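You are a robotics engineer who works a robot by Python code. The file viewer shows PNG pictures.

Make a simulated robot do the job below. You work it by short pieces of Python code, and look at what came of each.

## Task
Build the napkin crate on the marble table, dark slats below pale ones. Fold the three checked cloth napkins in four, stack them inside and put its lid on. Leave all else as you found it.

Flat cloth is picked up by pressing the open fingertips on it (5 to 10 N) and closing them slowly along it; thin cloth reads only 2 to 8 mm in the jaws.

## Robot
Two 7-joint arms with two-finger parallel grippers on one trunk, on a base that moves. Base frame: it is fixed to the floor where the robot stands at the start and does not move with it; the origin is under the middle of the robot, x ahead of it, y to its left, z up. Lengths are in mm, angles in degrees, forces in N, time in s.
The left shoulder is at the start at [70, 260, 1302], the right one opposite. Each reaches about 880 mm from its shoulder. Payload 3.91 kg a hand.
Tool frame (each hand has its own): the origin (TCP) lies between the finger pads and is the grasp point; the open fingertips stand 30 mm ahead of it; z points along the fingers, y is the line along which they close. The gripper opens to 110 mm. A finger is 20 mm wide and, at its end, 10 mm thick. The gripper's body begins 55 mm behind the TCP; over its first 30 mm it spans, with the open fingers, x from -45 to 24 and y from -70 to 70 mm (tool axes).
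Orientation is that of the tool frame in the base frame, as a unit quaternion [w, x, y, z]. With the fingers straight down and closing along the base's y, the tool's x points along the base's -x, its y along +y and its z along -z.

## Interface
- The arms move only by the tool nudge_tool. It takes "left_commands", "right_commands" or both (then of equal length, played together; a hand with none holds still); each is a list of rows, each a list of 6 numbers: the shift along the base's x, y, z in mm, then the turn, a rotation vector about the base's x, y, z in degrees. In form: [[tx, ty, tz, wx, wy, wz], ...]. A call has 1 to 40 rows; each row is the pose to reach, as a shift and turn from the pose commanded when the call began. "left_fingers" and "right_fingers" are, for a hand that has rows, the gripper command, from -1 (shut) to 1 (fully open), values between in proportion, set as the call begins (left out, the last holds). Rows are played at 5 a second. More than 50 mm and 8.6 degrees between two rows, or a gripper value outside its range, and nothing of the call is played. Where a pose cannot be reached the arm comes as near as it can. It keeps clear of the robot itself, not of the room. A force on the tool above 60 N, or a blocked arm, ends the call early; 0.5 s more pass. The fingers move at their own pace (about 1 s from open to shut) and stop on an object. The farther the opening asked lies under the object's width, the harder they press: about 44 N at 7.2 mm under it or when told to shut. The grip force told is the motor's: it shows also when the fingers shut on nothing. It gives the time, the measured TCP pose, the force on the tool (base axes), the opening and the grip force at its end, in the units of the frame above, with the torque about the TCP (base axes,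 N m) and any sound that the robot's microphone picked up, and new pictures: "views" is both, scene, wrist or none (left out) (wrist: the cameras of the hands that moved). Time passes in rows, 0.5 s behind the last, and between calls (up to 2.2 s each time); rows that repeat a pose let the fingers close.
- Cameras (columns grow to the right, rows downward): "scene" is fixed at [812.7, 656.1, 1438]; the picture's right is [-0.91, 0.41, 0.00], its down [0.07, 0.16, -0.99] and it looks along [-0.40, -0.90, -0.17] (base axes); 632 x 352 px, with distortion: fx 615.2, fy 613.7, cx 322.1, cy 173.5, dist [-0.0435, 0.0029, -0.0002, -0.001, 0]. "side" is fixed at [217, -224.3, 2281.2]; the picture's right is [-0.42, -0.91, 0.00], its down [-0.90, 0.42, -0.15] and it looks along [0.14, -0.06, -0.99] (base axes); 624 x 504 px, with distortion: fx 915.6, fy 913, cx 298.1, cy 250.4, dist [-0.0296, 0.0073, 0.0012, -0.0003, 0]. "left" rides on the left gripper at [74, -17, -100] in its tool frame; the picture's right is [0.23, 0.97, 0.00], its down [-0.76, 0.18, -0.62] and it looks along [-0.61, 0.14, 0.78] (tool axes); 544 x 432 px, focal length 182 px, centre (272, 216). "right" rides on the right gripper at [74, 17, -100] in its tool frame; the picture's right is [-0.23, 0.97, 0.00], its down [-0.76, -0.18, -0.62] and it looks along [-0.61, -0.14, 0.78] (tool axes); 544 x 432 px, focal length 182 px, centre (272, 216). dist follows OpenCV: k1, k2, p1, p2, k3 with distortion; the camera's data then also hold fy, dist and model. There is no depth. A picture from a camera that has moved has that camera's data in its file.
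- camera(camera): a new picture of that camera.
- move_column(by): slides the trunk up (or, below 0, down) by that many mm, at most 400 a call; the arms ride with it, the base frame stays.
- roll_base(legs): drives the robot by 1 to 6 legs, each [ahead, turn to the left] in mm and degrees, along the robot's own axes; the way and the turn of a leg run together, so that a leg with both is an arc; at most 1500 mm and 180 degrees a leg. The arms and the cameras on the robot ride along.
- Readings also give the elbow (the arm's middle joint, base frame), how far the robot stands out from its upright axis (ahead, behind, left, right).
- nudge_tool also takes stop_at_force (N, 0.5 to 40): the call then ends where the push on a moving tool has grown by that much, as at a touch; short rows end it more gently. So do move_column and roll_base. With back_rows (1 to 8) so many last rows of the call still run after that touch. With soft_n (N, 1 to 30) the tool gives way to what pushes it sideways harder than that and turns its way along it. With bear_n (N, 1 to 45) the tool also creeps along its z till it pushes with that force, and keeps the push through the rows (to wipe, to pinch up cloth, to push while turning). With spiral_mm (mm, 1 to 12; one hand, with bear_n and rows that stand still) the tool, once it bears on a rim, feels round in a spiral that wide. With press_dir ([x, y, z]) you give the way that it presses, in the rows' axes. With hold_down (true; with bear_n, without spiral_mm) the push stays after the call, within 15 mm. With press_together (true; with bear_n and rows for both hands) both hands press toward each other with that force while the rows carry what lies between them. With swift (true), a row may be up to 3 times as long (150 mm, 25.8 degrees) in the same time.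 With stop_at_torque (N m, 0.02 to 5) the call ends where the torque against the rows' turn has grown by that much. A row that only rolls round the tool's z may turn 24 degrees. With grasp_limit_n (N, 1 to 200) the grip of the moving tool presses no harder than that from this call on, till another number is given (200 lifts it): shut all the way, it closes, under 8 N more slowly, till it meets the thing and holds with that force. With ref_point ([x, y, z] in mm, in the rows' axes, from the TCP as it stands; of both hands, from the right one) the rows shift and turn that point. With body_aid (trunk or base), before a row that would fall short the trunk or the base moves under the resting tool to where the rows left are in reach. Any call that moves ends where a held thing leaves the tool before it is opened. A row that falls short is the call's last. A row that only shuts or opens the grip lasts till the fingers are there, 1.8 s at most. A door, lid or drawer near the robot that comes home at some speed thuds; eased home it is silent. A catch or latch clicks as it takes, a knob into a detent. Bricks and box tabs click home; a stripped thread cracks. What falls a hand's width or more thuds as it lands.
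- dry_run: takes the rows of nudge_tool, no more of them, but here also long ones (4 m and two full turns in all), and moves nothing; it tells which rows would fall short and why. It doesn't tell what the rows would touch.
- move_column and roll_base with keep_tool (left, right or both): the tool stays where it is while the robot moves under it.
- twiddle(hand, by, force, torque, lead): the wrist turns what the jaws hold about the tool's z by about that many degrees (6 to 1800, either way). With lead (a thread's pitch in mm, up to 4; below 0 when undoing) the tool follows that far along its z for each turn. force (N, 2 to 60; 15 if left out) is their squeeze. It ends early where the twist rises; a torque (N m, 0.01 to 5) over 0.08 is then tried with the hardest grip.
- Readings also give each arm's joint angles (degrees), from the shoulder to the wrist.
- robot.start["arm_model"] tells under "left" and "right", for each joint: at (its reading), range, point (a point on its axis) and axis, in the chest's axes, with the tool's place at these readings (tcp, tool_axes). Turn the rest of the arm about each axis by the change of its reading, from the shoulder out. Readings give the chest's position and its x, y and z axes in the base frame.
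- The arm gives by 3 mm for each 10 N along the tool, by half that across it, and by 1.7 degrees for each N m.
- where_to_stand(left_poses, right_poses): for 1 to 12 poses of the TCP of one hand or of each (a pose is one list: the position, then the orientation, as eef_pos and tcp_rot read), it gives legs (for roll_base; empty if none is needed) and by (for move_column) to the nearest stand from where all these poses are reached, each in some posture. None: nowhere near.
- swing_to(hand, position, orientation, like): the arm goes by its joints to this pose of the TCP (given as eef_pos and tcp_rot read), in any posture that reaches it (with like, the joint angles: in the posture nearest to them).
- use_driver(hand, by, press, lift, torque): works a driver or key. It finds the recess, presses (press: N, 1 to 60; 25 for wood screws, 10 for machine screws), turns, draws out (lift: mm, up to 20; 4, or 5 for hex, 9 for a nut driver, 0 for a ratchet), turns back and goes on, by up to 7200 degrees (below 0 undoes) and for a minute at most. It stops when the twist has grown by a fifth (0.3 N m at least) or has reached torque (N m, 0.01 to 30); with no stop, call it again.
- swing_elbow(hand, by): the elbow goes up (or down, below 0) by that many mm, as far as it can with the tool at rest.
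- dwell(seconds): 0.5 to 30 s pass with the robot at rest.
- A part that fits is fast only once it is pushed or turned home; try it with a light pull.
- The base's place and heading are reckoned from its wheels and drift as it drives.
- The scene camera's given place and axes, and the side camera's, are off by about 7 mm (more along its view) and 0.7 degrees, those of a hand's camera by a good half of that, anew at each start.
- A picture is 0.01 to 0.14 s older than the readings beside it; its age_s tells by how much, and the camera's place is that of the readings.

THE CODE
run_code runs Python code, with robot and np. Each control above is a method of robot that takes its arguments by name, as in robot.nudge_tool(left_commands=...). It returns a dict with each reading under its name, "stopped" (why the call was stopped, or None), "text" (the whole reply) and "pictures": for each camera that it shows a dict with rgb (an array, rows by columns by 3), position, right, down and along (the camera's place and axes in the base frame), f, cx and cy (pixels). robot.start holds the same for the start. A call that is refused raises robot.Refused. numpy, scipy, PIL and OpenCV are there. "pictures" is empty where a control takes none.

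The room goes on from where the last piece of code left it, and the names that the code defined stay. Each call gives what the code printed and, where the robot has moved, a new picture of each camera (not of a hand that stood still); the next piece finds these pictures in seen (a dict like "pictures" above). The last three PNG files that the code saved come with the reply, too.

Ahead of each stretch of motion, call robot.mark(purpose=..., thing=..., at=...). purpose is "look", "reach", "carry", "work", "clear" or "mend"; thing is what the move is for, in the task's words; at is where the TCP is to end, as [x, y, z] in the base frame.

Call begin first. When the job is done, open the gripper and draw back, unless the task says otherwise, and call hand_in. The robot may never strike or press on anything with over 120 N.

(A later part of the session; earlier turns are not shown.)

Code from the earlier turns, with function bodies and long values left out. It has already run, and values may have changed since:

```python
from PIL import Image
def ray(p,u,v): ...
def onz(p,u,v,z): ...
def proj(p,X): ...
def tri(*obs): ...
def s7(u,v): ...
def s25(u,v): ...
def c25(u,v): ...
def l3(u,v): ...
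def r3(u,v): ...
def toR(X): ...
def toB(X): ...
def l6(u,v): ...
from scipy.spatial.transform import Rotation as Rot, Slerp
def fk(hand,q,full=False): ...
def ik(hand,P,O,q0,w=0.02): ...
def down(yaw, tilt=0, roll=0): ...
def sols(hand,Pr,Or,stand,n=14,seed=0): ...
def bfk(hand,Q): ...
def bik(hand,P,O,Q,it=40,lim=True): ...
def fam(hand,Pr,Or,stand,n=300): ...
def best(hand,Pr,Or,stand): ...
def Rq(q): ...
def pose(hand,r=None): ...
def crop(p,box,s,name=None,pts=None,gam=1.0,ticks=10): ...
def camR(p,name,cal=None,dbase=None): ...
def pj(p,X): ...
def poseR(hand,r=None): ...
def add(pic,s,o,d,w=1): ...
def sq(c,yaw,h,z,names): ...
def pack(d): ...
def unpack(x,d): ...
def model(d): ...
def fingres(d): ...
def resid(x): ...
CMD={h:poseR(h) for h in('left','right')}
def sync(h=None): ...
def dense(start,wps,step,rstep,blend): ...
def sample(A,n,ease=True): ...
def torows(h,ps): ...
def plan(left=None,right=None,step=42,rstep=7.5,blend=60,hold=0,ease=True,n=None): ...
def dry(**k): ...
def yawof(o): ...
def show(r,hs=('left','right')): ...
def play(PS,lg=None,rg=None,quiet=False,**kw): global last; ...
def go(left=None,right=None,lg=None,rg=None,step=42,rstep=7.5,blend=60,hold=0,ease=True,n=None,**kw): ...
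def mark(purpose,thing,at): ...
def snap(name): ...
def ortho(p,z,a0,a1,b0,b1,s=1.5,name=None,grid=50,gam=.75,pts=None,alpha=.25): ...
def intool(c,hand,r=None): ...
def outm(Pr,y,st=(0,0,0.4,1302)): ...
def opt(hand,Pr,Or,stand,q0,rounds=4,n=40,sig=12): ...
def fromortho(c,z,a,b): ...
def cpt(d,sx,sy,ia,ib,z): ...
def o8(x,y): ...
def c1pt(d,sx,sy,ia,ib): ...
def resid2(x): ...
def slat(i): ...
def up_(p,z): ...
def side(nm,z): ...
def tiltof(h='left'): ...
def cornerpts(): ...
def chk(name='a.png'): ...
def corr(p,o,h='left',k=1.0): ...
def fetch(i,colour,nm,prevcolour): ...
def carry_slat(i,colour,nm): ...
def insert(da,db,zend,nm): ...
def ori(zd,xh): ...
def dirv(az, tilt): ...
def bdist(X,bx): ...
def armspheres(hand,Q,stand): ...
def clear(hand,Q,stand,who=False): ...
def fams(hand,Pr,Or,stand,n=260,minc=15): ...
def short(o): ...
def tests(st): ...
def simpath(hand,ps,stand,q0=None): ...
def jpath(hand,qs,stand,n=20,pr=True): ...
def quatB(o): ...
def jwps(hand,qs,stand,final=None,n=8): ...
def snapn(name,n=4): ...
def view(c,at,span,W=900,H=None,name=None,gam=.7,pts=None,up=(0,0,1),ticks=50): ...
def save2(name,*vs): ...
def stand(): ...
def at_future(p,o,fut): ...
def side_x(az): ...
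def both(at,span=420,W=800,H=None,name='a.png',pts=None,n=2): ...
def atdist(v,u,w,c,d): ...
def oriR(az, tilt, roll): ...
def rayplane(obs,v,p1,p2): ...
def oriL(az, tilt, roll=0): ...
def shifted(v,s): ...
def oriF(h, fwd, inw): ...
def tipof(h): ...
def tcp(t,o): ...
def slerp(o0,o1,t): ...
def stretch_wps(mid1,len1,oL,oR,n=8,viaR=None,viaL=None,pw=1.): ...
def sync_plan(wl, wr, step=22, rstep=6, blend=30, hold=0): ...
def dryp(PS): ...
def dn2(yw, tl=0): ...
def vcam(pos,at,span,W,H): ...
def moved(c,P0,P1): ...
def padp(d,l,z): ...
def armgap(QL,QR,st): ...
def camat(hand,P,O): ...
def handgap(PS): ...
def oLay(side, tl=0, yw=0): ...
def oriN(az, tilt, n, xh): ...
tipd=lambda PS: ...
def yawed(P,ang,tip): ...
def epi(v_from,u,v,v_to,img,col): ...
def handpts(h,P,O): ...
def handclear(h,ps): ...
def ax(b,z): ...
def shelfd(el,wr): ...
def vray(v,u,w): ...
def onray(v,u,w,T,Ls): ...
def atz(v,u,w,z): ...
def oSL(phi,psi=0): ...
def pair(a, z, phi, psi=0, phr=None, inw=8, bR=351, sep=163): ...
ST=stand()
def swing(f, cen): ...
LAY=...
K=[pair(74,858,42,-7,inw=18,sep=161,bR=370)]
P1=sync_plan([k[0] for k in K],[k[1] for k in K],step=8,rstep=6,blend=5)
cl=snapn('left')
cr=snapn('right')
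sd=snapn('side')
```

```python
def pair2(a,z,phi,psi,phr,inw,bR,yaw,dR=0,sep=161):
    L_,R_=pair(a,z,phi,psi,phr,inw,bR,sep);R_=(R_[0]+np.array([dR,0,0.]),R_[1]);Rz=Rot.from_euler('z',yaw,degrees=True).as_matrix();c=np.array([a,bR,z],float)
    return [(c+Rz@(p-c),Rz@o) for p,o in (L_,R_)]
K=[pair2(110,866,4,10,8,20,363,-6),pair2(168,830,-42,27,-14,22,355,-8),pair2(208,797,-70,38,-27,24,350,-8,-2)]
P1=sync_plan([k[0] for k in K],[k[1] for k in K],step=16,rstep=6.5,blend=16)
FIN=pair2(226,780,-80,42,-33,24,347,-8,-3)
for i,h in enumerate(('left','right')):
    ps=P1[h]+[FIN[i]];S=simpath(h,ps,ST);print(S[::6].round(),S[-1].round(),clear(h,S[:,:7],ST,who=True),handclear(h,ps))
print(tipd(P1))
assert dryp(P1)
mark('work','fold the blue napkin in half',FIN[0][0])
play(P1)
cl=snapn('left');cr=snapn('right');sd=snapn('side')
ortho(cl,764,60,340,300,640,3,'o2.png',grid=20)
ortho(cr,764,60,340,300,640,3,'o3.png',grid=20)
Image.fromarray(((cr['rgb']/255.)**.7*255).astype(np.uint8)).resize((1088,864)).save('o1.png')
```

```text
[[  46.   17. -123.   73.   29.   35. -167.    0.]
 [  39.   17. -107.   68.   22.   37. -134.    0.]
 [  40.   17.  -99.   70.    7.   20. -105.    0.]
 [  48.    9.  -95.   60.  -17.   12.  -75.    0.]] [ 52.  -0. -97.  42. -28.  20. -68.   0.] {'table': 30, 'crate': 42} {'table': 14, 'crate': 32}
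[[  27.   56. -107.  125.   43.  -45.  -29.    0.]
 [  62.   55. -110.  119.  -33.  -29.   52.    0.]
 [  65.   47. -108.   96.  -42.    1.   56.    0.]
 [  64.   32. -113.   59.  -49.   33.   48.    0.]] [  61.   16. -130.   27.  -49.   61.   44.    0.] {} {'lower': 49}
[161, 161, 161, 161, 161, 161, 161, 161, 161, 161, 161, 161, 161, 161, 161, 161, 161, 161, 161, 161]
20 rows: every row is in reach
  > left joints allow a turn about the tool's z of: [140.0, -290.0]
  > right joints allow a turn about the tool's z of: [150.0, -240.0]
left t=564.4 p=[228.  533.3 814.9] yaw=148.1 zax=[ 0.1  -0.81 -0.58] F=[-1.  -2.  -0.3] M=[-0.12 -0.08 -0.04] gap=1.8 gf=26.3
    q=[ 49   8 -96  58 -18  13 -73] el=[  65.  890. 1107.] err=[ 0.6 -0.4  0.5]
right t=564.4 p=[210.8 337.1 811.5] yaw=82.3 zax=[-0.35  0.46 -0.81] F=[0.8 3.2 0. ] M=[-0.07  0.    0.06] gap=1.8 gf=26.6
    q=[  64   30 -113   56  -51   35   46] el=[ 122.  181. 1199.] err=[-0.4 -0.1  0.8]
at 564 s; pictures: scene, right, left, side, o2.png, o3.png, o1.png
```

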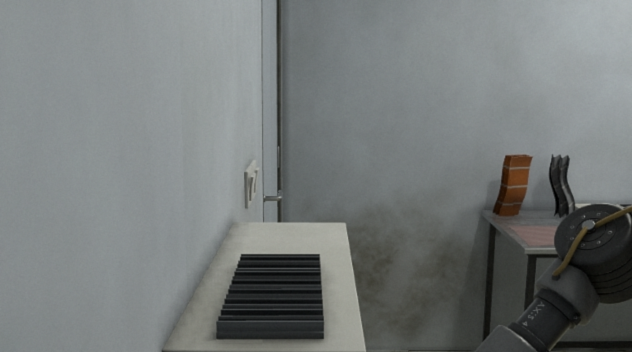

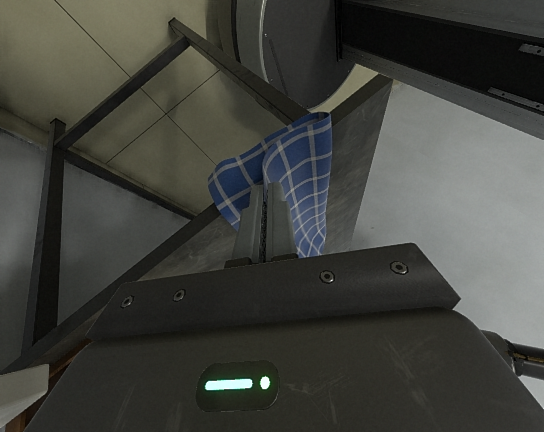

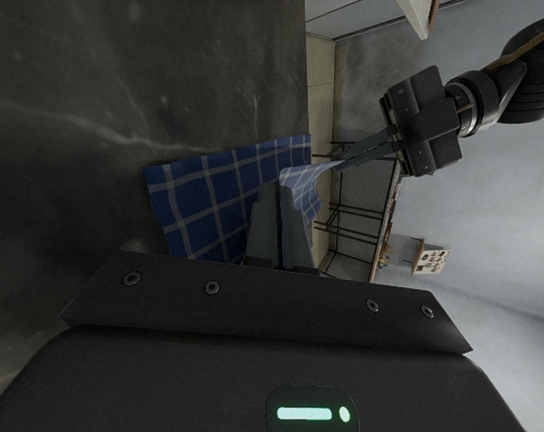

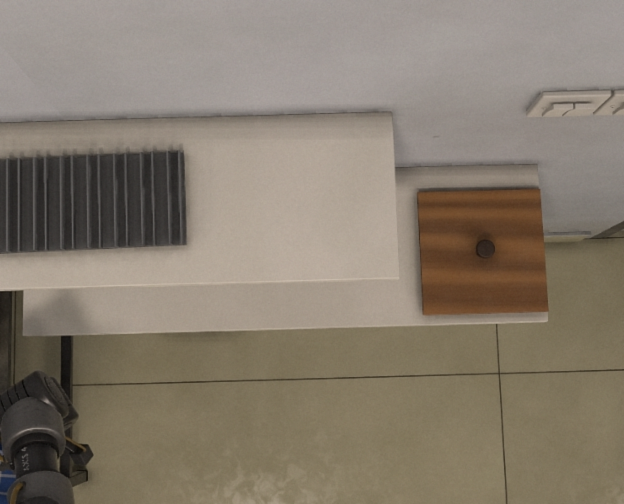

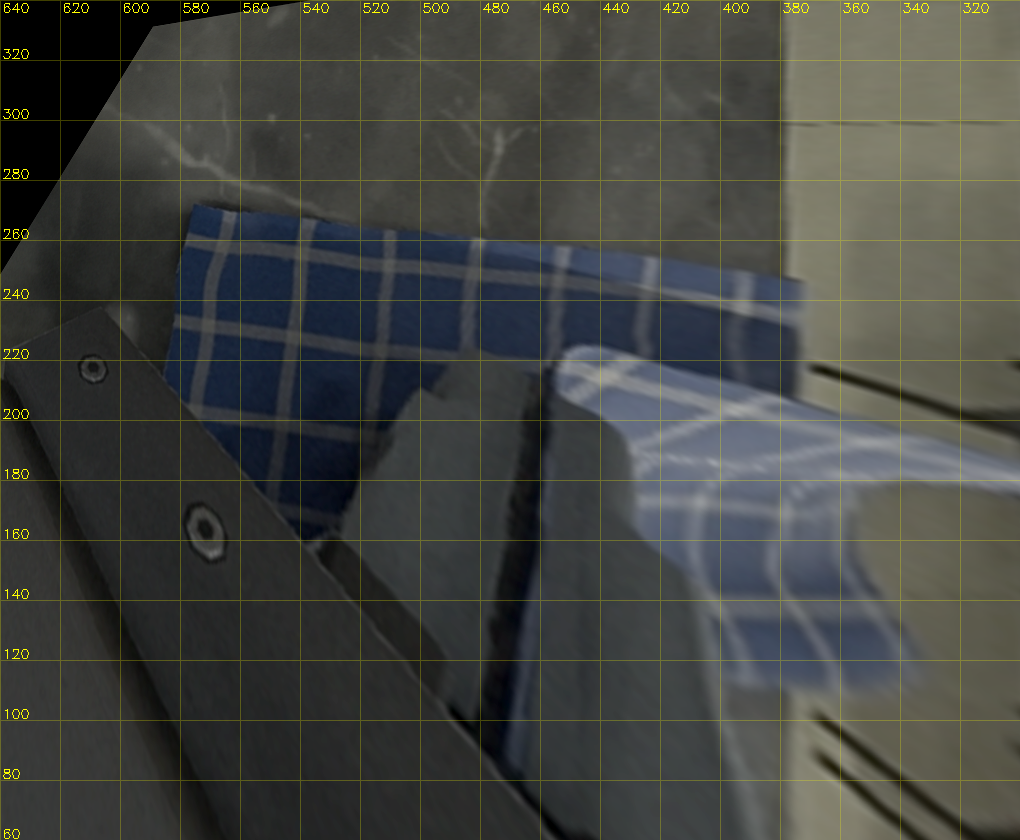

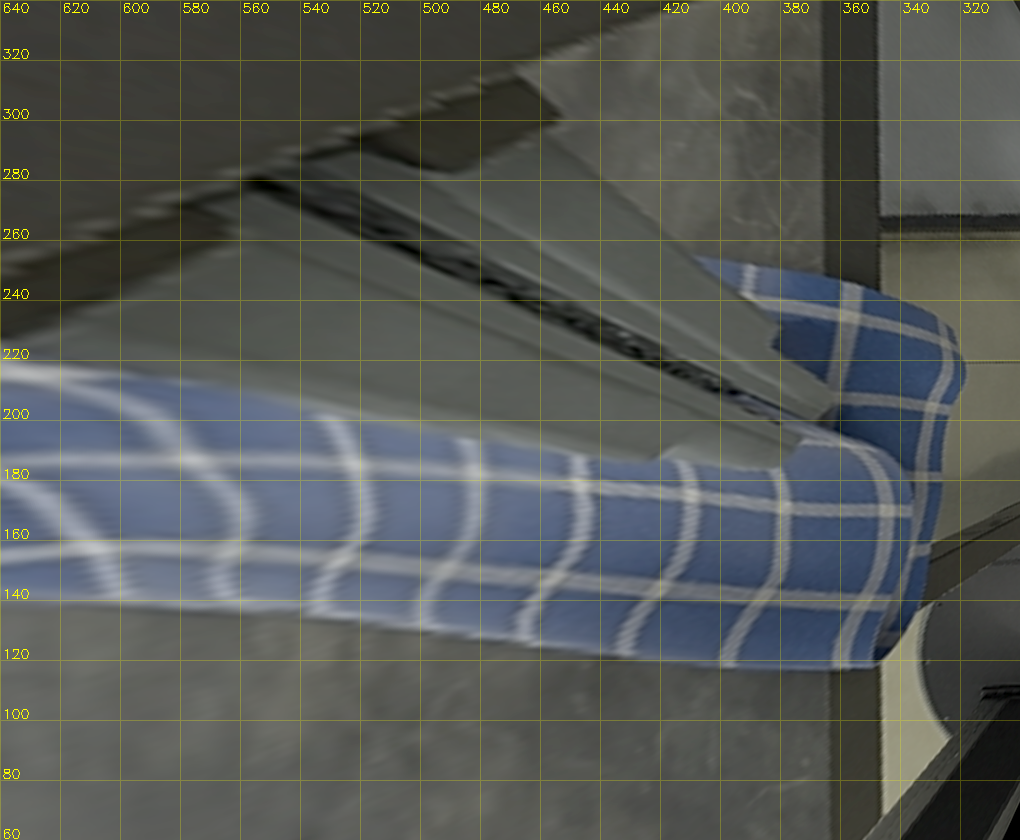

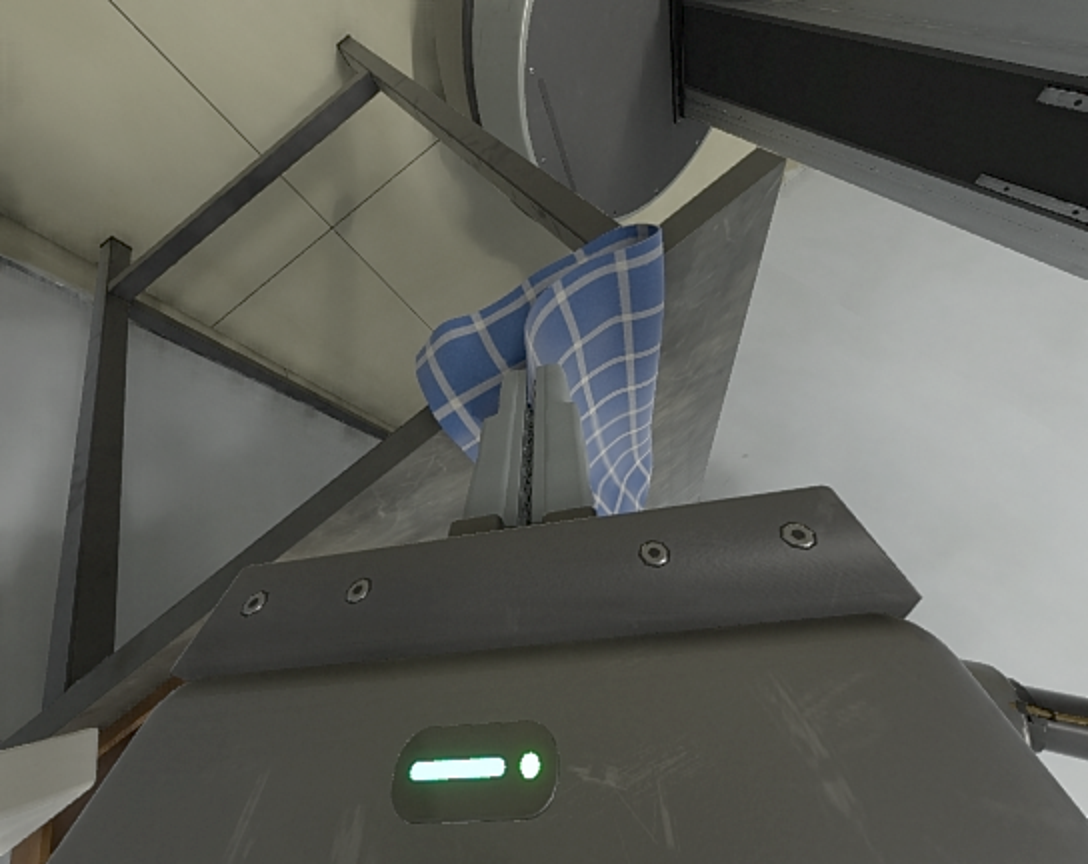

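```python
FIN=pair2(231,780,-80,41,-26,24,342,-7.2,-4,sep=159.5)
P1=sync_plan([FIN[0]],[FIN[1]],step=10,rstep=6.5,blend=5)
print(handclear('left',P1['left']),handclear('right',P1['right']))
assert dryp(P1)
play(P1)
cl=snapn('left');cr=snapn('right');sd=snapn('side')
ortho(cl,768,60,340,300,640,3,'o2.png',grid=20)
Image.fromarray(((cr['rgb']/255.)**.7*255).astype(np.uint8)).resize((1088,864)).save('o1.png')
```

```text
{'table': 12, 'crate': 28} {}
5 rows: every row is in reach
  > left joints allow a turn about the tool's z of: [150.0, -320.0]
  > right joints allow a turn about the tool's z of: [150.0, -240.0]
left t=566.0 p=[250.3 522.6 799.3] yaw=161.6 zax=[ 0.02 -0.76 -0.65] F=[-0.6 -1.4 -0.5] M=[-0.13 -0.06 -0.02] gap=1.8 gf=26.3
    q=[ 52  -1 -97  40 -27  22 -67] el=[  79.  827. 1121.] err=[-0.1 -0.6 -0.1]
right t=566.0 p=[232.3 329.  794.5] yaw=82.7 zax=[-0.34  0.45 -0.82] F=[ 0.7  2.1 -0.6] M=[-0.    0.03  0.04] gap=1.8 gf=26.1
    q=[  63   25 -118   44  -50   42   42] el=[ 129.  214. 1186.] err=[ 0.1 -0.5  0.7]
at 566 s; pictures: scene, right, left, side, o2.png, o1.png
```

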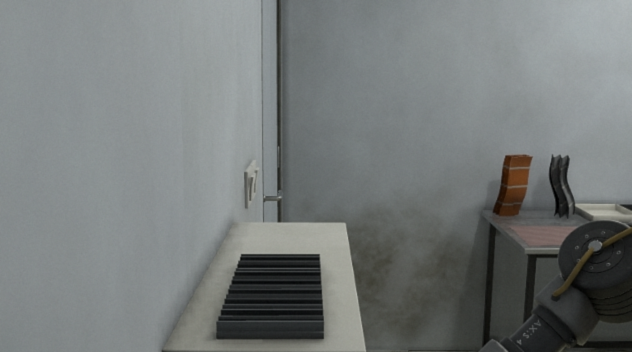

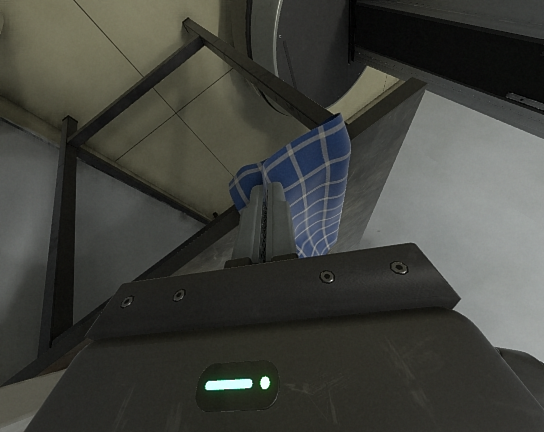

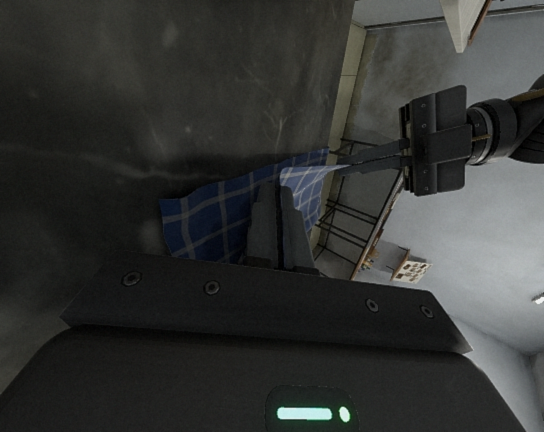

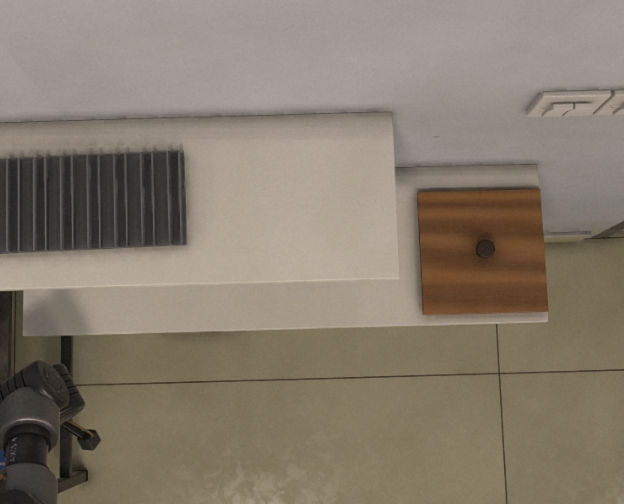

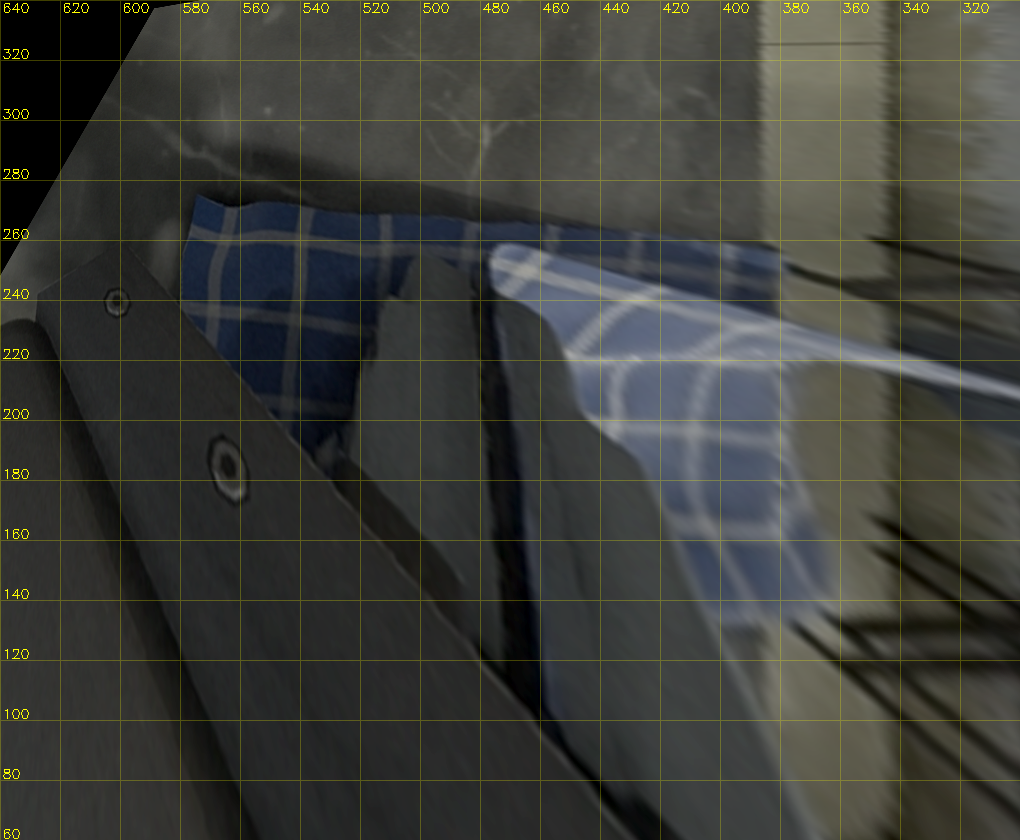

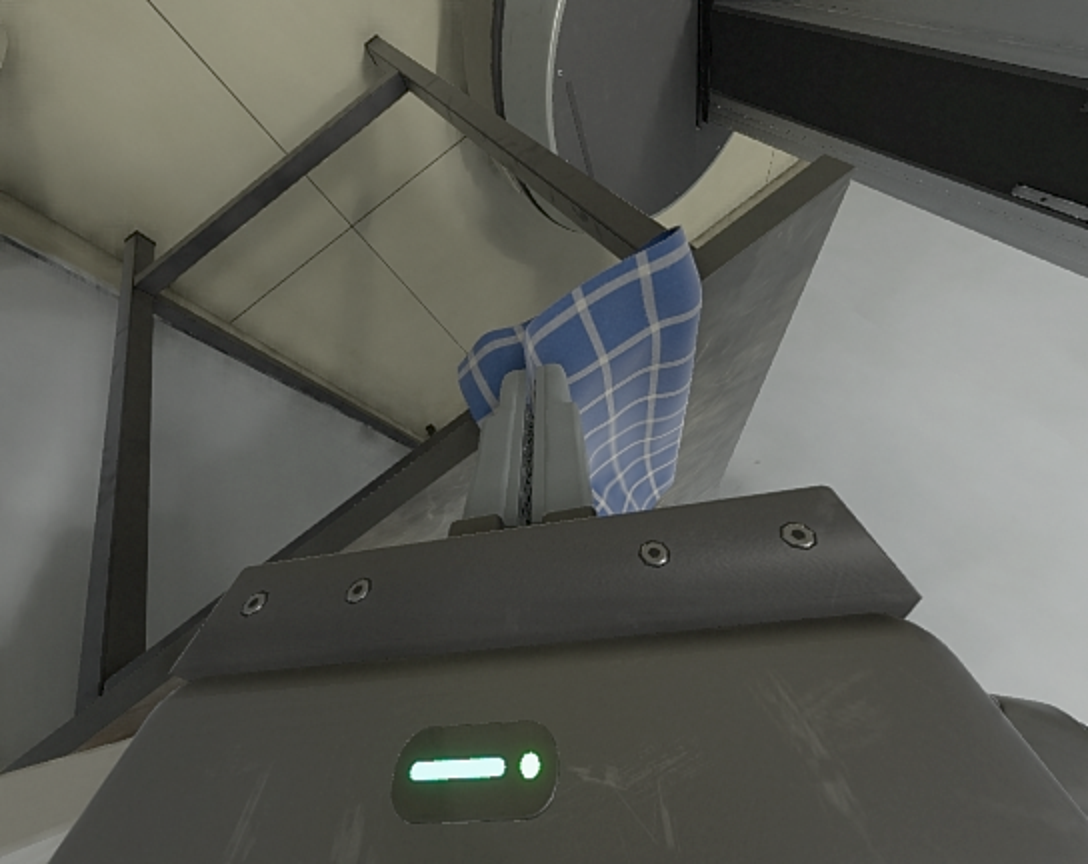

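```python
pL,oL_=CMD['left'];tl_=pL+30*oL_[:,2]
WL=[tcp(tl_-oL_[:,2]*20+[0,6,0],oL_),tcp(tl_+[2,80,38],oL_),tcp(tl_+[-15,130,90],oSL(-70,36))]
P1=plan(left=WL,step=18,rstep=6,blend=15);P1['left']=[CMD['left']]+P1['left']
print(handclear('left',P1['left']))
assert dryp(P1)
mark('clear','blue napkin',WL[-1][0])
play(P1,lg=14,grasp_limit_n=200)
cl=snapn('left');ortho(cl,768,60,340,300,640,3,'o2.png',grid=20)
```

```text
{'table': 12, 'crate': 28, 'box': 36}
12 rows: every row is in reach
  > left joints allow a turn about the tool's z of: [130.0, -280.0]
left t=569.1 p=[230.  654.6 886.7] yaw=155.1 zax=[ 0.2  -0.81 -0.55] F=[-0.5 -0.  -0.8] M=[-0.1  -0.09  0.05] gap=14.0 gf=0.1
    q=[ 50  31 -89  85 -20   5 -68] el=[  37. 1030. 1139.] err=[0.  0.  0.1]
at 569 s; pictures: scene, left, side, o2.png
```

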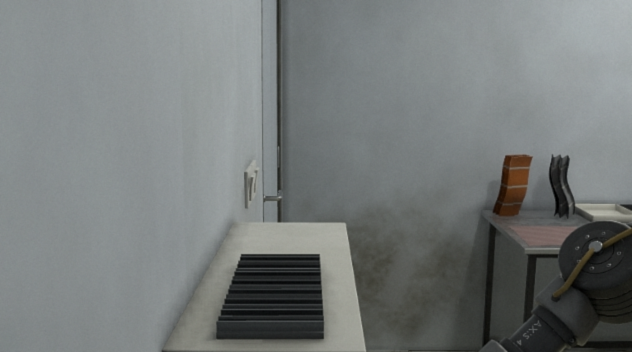

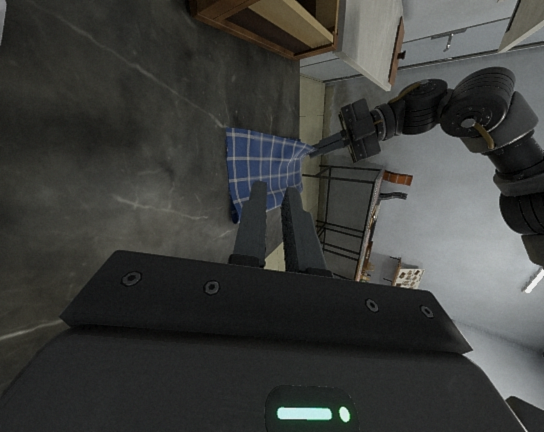

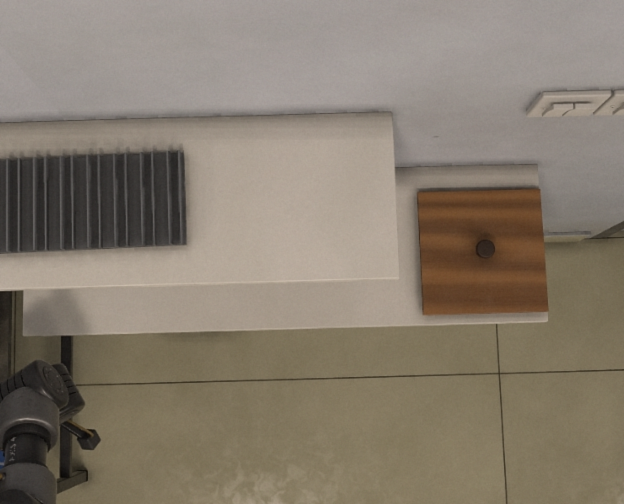

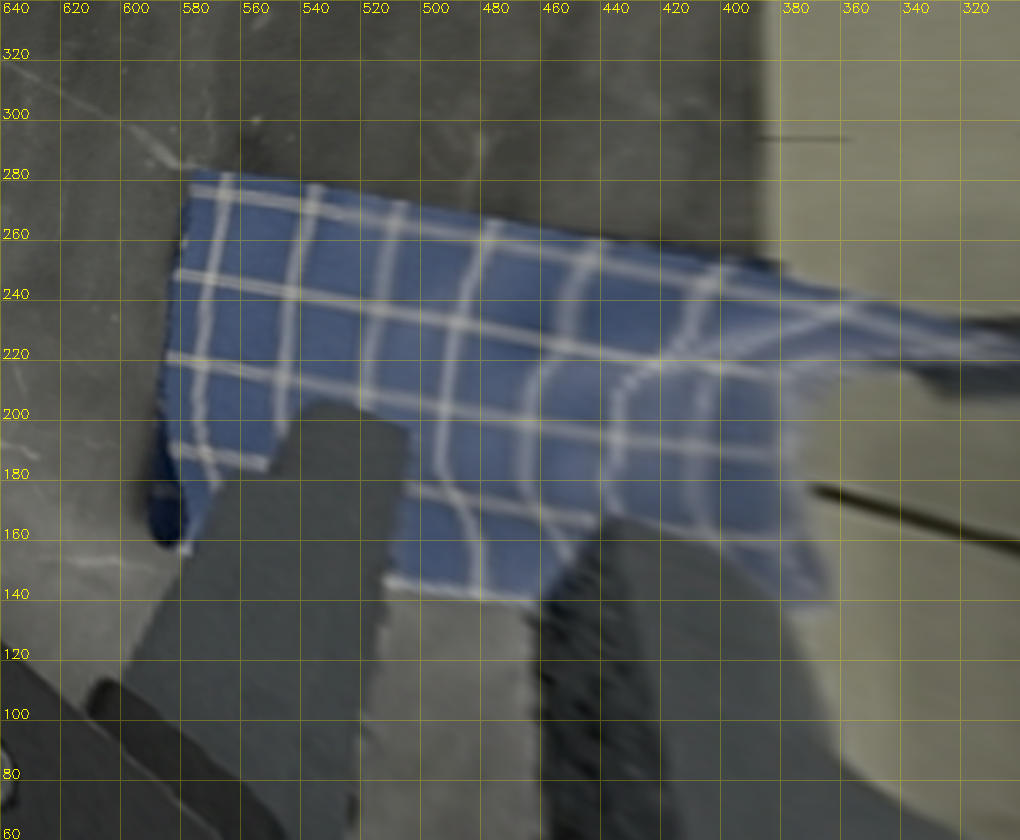

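```python
pR,oRr=CMD['right'];tr_=pR+30*oRr[:,2];print(tr_)
oC=oLay(-68,14,-8)
WR=[tcp(tr_+[14,-8,14],oRr),tcp([228,312,802],slerp(oRr,oC,.3)),tcp([200,300,785],slerp(oRr,oC,.85))]
P1=plan(right=WR,step=14,rstep=7.5,blend=14);P1['right']=[CMD['right']]+P1['right']
S=simpath('right',P1['right'],ST);print(S[::4].round(),clear('right',S[:,:7],ST,who=True),handclear('right',P1['right']))
assert dryp(P1)
mark('reach','overhanging end of the blue napkin',tcp([186,361,762],oC)[0])
play(P1,rg=18,grasp_limit_n=200)
last=robot.roll_base(legs=[[0,26]],keep_tool='right');sync();ST=stand();print(ST,last['stopped']);show(last,['left','right'])
cl=snapn('left');cr=snapn('right');sd=snapn('side')
ortho(sd,748,100,330,260,400,4,'o1.png',grid=20)
VR=view(cr,[190,355,755],190,900,700,'o2.png')
```

```text
[221.81 343.16 769.21]
[[  63.   24. -118.   43.  -49.   43.   42.    0.]
 [  65.   35. -112.   60.  -44.   29.   35.    0.]
 [  61.   49. -110.   79.  -24.   15.   15.    0.]
 [  51.   54. -111.   81.    1.   18.  -12.    0.]
 [  41.   53. -110.   72.   20.   30.  -28.    0.]] {} {}
17 rows: every row is in reach
  > right joints allow a turn about the tool's z of: [270.0, -160.0]
right t=573.5 p=[189.1 275.9 800.7] yaw=139.5 zax=[ 0.36  0.78 -0.51] F=[0.4 0.9 0.9] M=[-0.13  0.07 -0.01] gap=17.8 gf=0.0
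    q=[  41   53 -110   72   20   30  -28] el=[ -16.   55. 1164.] err=[-0.1 -0.7  0.4]
(np.float64(-271.42043251819115), np.float64(586.9311022697963), 29.137247062350035, np.float64(1359.3)) None
left t=578.0 p=[148.8 868.6 886.1] yaw=-179.1 zax=[ 0.54 -0.64 -0.55] F=[-0.5  0.6 -0.3] M=[-0.07 -0.07 -0.02] gap=14.0 gf=0.0
    q=[ 50  30 -89  84 -20   6 -68] el=[-190. 1120. 1138.] err=[0. 0. 0.]
right t=578.0 p=[189.6 276.5 800.3] yaw=140.1 zax=[ 0.35  0.78 -0.51] F=[-0.7  0.3  1.4] M=[-0.13  0.03 -0.09] gap=17.8 gf=0.2
    q=[   5   66 -101   72   57   24  -16] el=[  87.  108. 1178.] err=[0. 0. 0.]
at 578 s; pictures: scene, right, left, side, o1.png, o2.png
```

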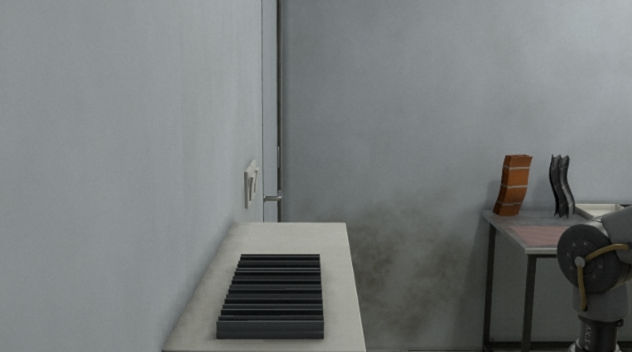

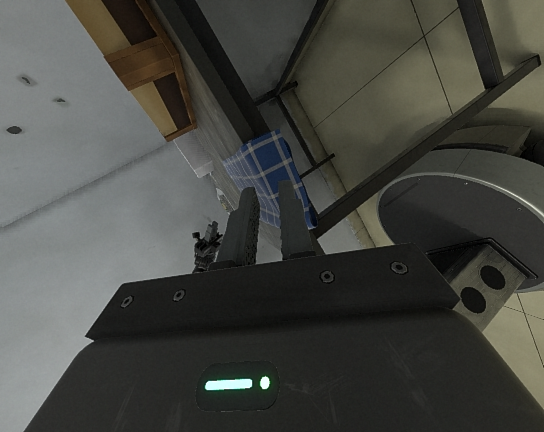

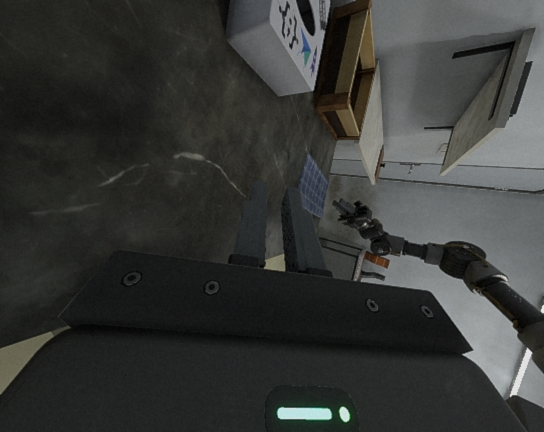

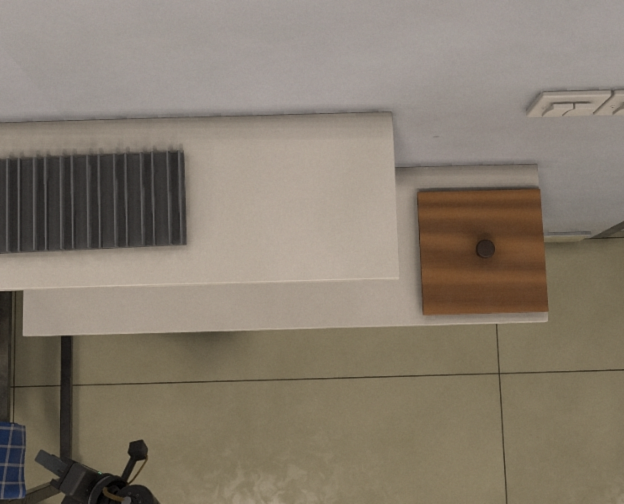

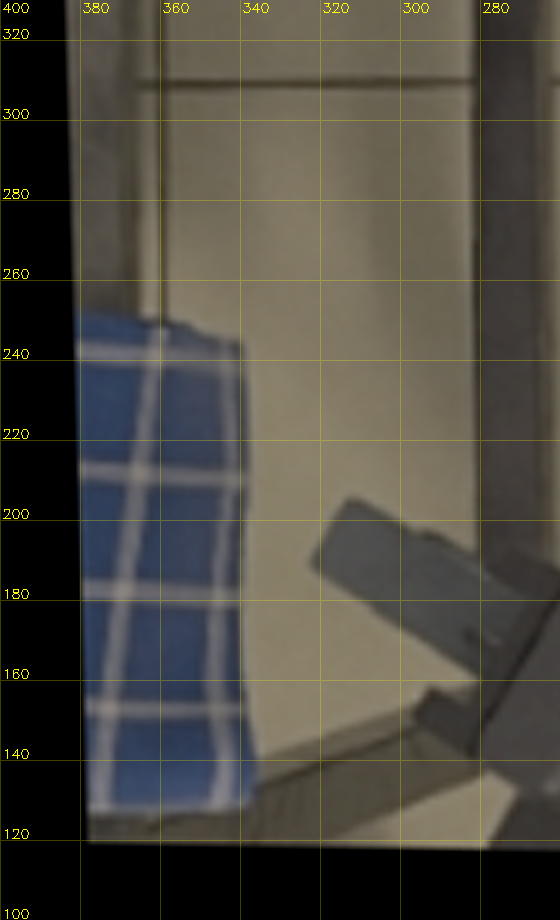

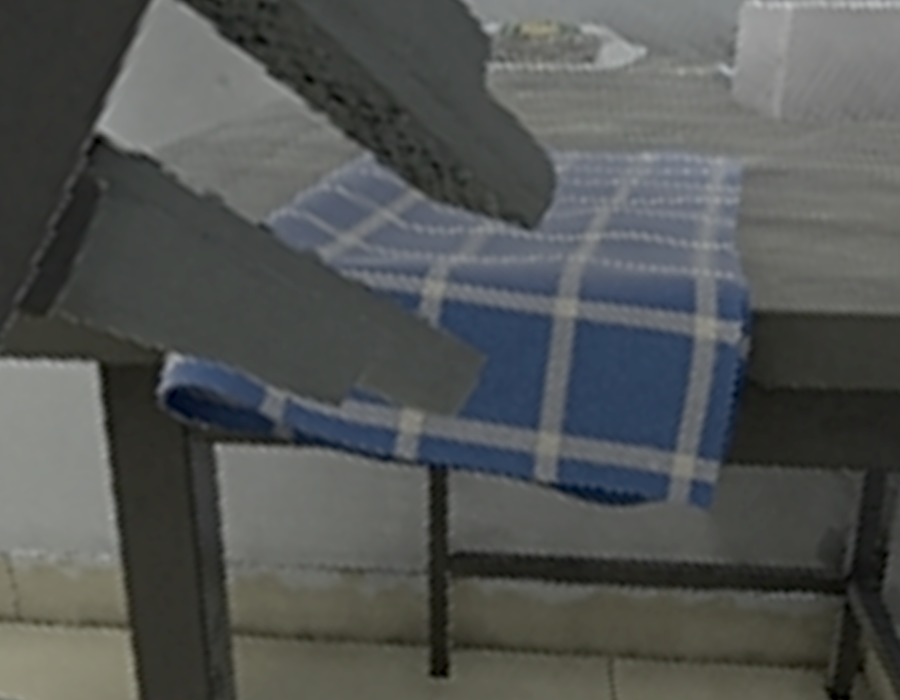

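```python
oC=oLay(-68,4,-8)
WR=[tcp([186,322,758],oLay(-66,6,-8)),tcp([188,368,755],oC)]
P1=plan(right=WR,step=14,rstep=6,blend=16)
S=simpath('right',P1['right'],ST);print(S[-1].round(),clear('right',S[:,:7],ST,who=True))
assert dryp(P1)
play(P1,rg=64)
cr=snapn('right');VR=view(cr,[190,355,755],170,900,700,'o2.png')
```

```text
[   6.   52. -100.   52.   63.   39.  -20.    0.] {}
8 rows: every row is in reach
  > right joints allow a turn about the tool's z of: [300.0, -170.0]
right t=579.9 p=[181.7 340.8 766.3] yaw=172.3 zax=[ 0.2   0.91 -0.37] F=[-0.2  0.5  1.3] M=[-0.17  0.03 -0.04] gap=64.4 gf=0.2
    q=[  6  53 -99  53  62  40 -21] el=[  73.  158. 1107.] err=[-0.4 -0.   0.1]
at 580 s; pictures: scene, right, side, o2.png
```

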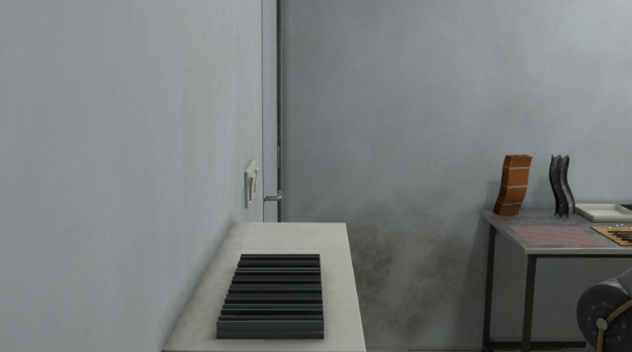

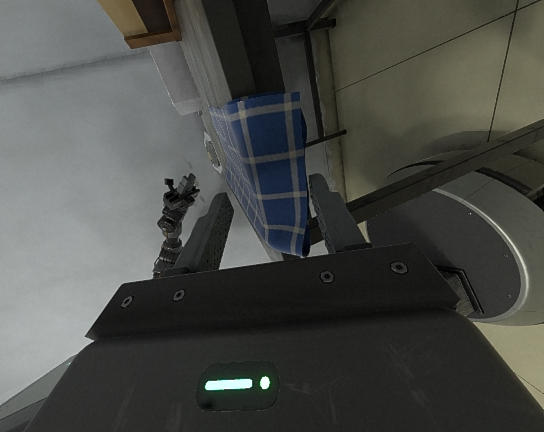

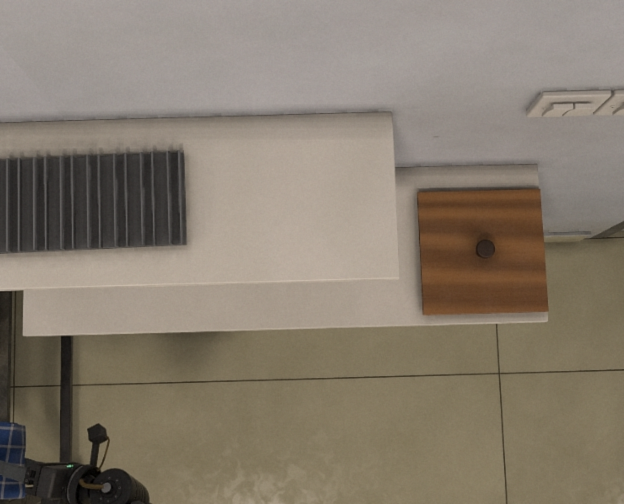

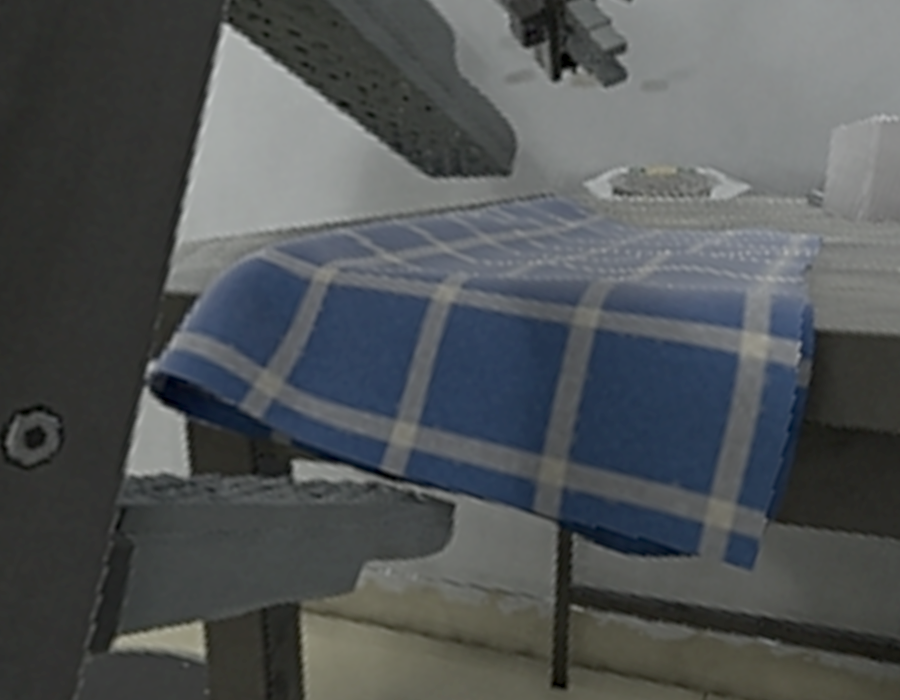

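```python
mark('work','clamp the end of the blue napkin',tcp([187,362.5,769],oC)[0])
rows=sample(dense(CMD['right'],[tcp([187,362.5,769],oC)],12,7,1)[0],7,False)
play({'right':rows+[rows[-1]]*3},rg=0,grasp_limit_n=22)
if last['right_finger_gap']>5: play({'right':[CMD['right']]},rg=0,grasp_limit_n=22)
cr=snapn('right');VR=view(cr,[190,355,760],170,900,700,'o2.png')
```

```text
> right joints allow a turn about the tool's z of: [290.0, -160.0]
right t=582.4 p=[180.8 335.  780.2] yaw=172.0 zax=[ 0.2   0.91 -0.38] F=[-0.7  0.7  1.3] M=[-0.16  0.01 -0.11] gap=7.0 gf=0.2
    q=[   7   56 -101   58   62   38  -23] el=[  81.  147. 1123.] err=[-0.3 -0.3 -0. ]
  > right joints allow a turn about the tool's z of: [290.0, -160.0]
right t=583.0 p=[180.9 334.9 780. ] yaw=171.9 zax=[ 0.2   0.91 -0.38] F=[-0.5  0.6  1.5] M=[-0.19  0.05 -0.09] gap=1.8 gf=43.7
    q=[   7   56 -101   58   62   38  -23] el=[  81.  147. 1123.] err=[-0.1 -0.4 -0.2]
at 583 s; pictures: scene, right, side, o2.png
```

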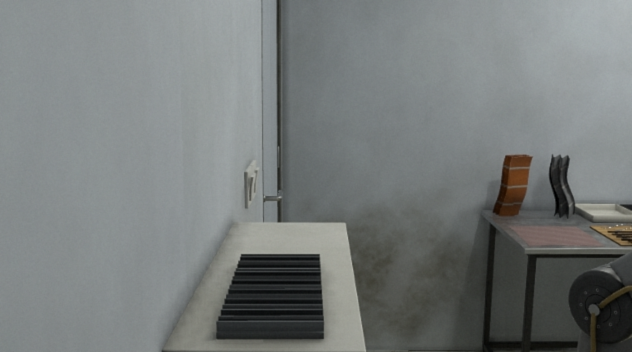

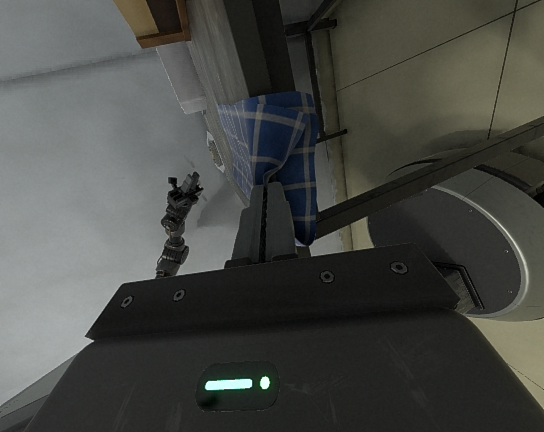

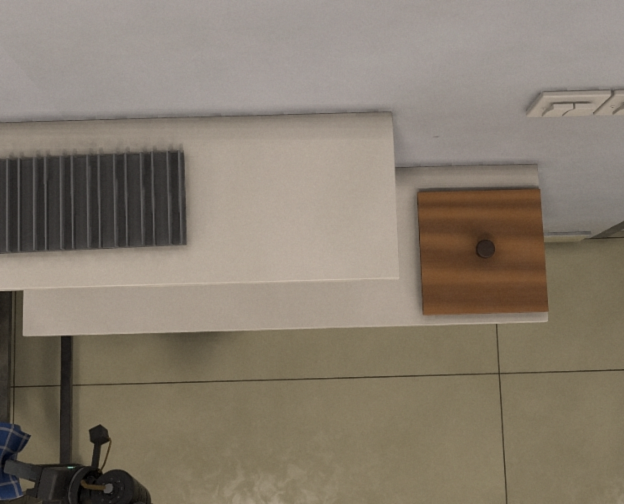

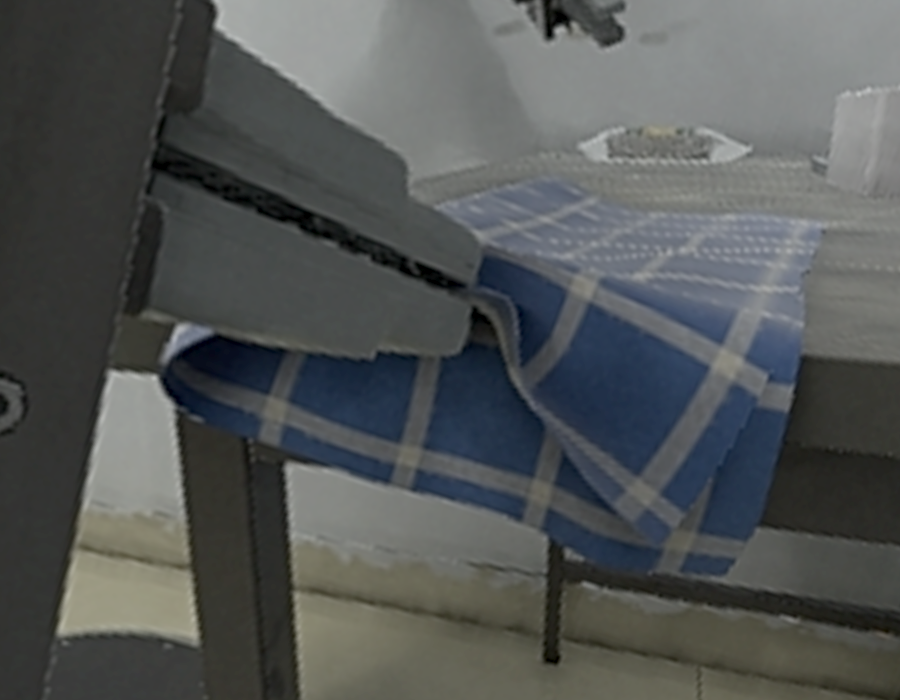

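```python
sd=snapn('side',8)
t=tipof('right')
ortho(sd,745,120,280,300,390,6,'o1.png',grid=10,alpha=.15,pts=[t])
print(VR['position'])
for nm,(u,w) in {'hem a':(272,443),'hem b':(402,487),'hem c':(535,527),'hem d':(672,572),'corner':(727,575),'edge top':(850,358),'edge bot':(850,450),'edge top near':(140,315)}.items():
    print(nm,[atz(VR,u,w,z).round() for z in ((725,732,740) if 'edge' not in nm else ((762.4,) if 'top' in nm else (742,744)))])
```

```text
[231.79 222.84 800.8 ]
hem a [array([137., 377., 725.]), array([145., 363., 732.]), array([155., 347., 740.])]
hem b [array([176., 364., 725.]), array([181., 351., 732.]), array([187., 336., 740.])]
hem c [array([207., 356., 725.]), array([209., 344., 732.]), array([212., 330., 740.])]
hem d [array([233., 348., 725.]), array([233., 336., 732.]), array([233., 323., 740.])]
corner [array([243., 350., 725.]), array([242., 338., 732.]), array([241., 325., 740.])]
edge top [array([259., 363., 762.])]
edge bot [array([264., 372., 742.]), array([263., 367., 744.])]
edge top near [array([122., 352., 762.])]
at 583 s; pictures: o1.png
```

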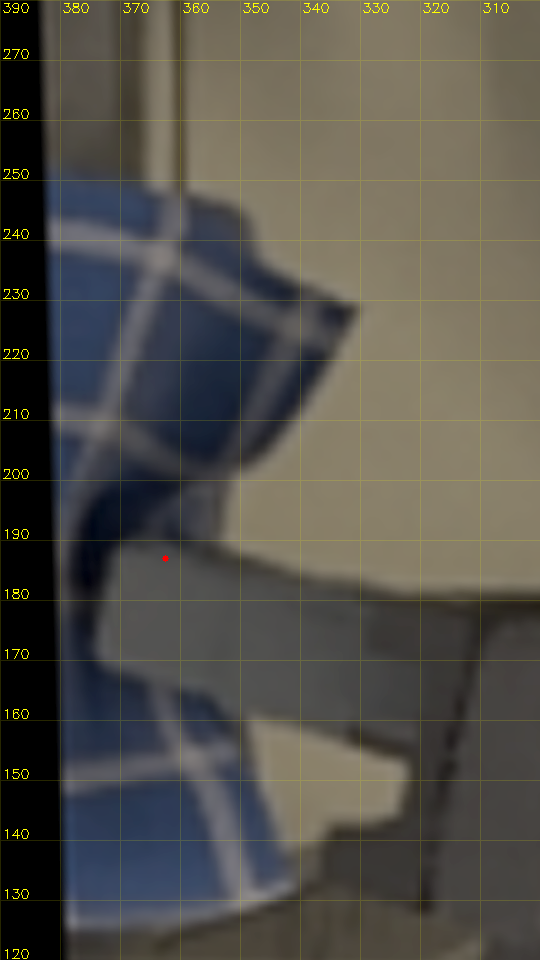

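```python
oC=oLay(-76,4,-8)
WR=[tcp([184,342,760],oLay(-70,4,-8)),tcp([184,342,748],oLay(-75,4,-8)),tcp([190,385,749],oC)]
P1=plan(right=WR,step=12,rstep=6,blend=10);P1['right']=[CMD['right']]+P1['right']
S=simpath('right',P1['right'],ST);print(S[-1].round(),clear('right',S[:,:7],ST,who=True))
assert dryp(P1)
mark('mend','overhanging end of the blue napkin: take both layers',WR[-1][0])
play(P1,rg=70,grasp_limit_n=200)
cr=snapn('right');VR=view(cr,[190,358,750],170,900,700,'o2.png')
```

```text
[ -1.  38. -74.  27.  68.  63.  -9.   0.] {'table': 50}
10 rows: every row is in reach
  > right joints allow a turn about the tool's z of: [300.0, -170.0]
right t=586.2 p=[183.5 356.4 756.3] yaw=172.0 zax=[ 0.2   0.95 -0.24] F=[-0.6  0.6  2. ] M=[-0.26  0.06 -0.1 ] gap=70.3 gf=0.1
    q=[ -1  38 -75  29  68  62  -9] el=[  20.  212. 1044.] err=[-0.4 -0.2  0.1]
at 586 s; pictures: scene, right, side, o2.png
```

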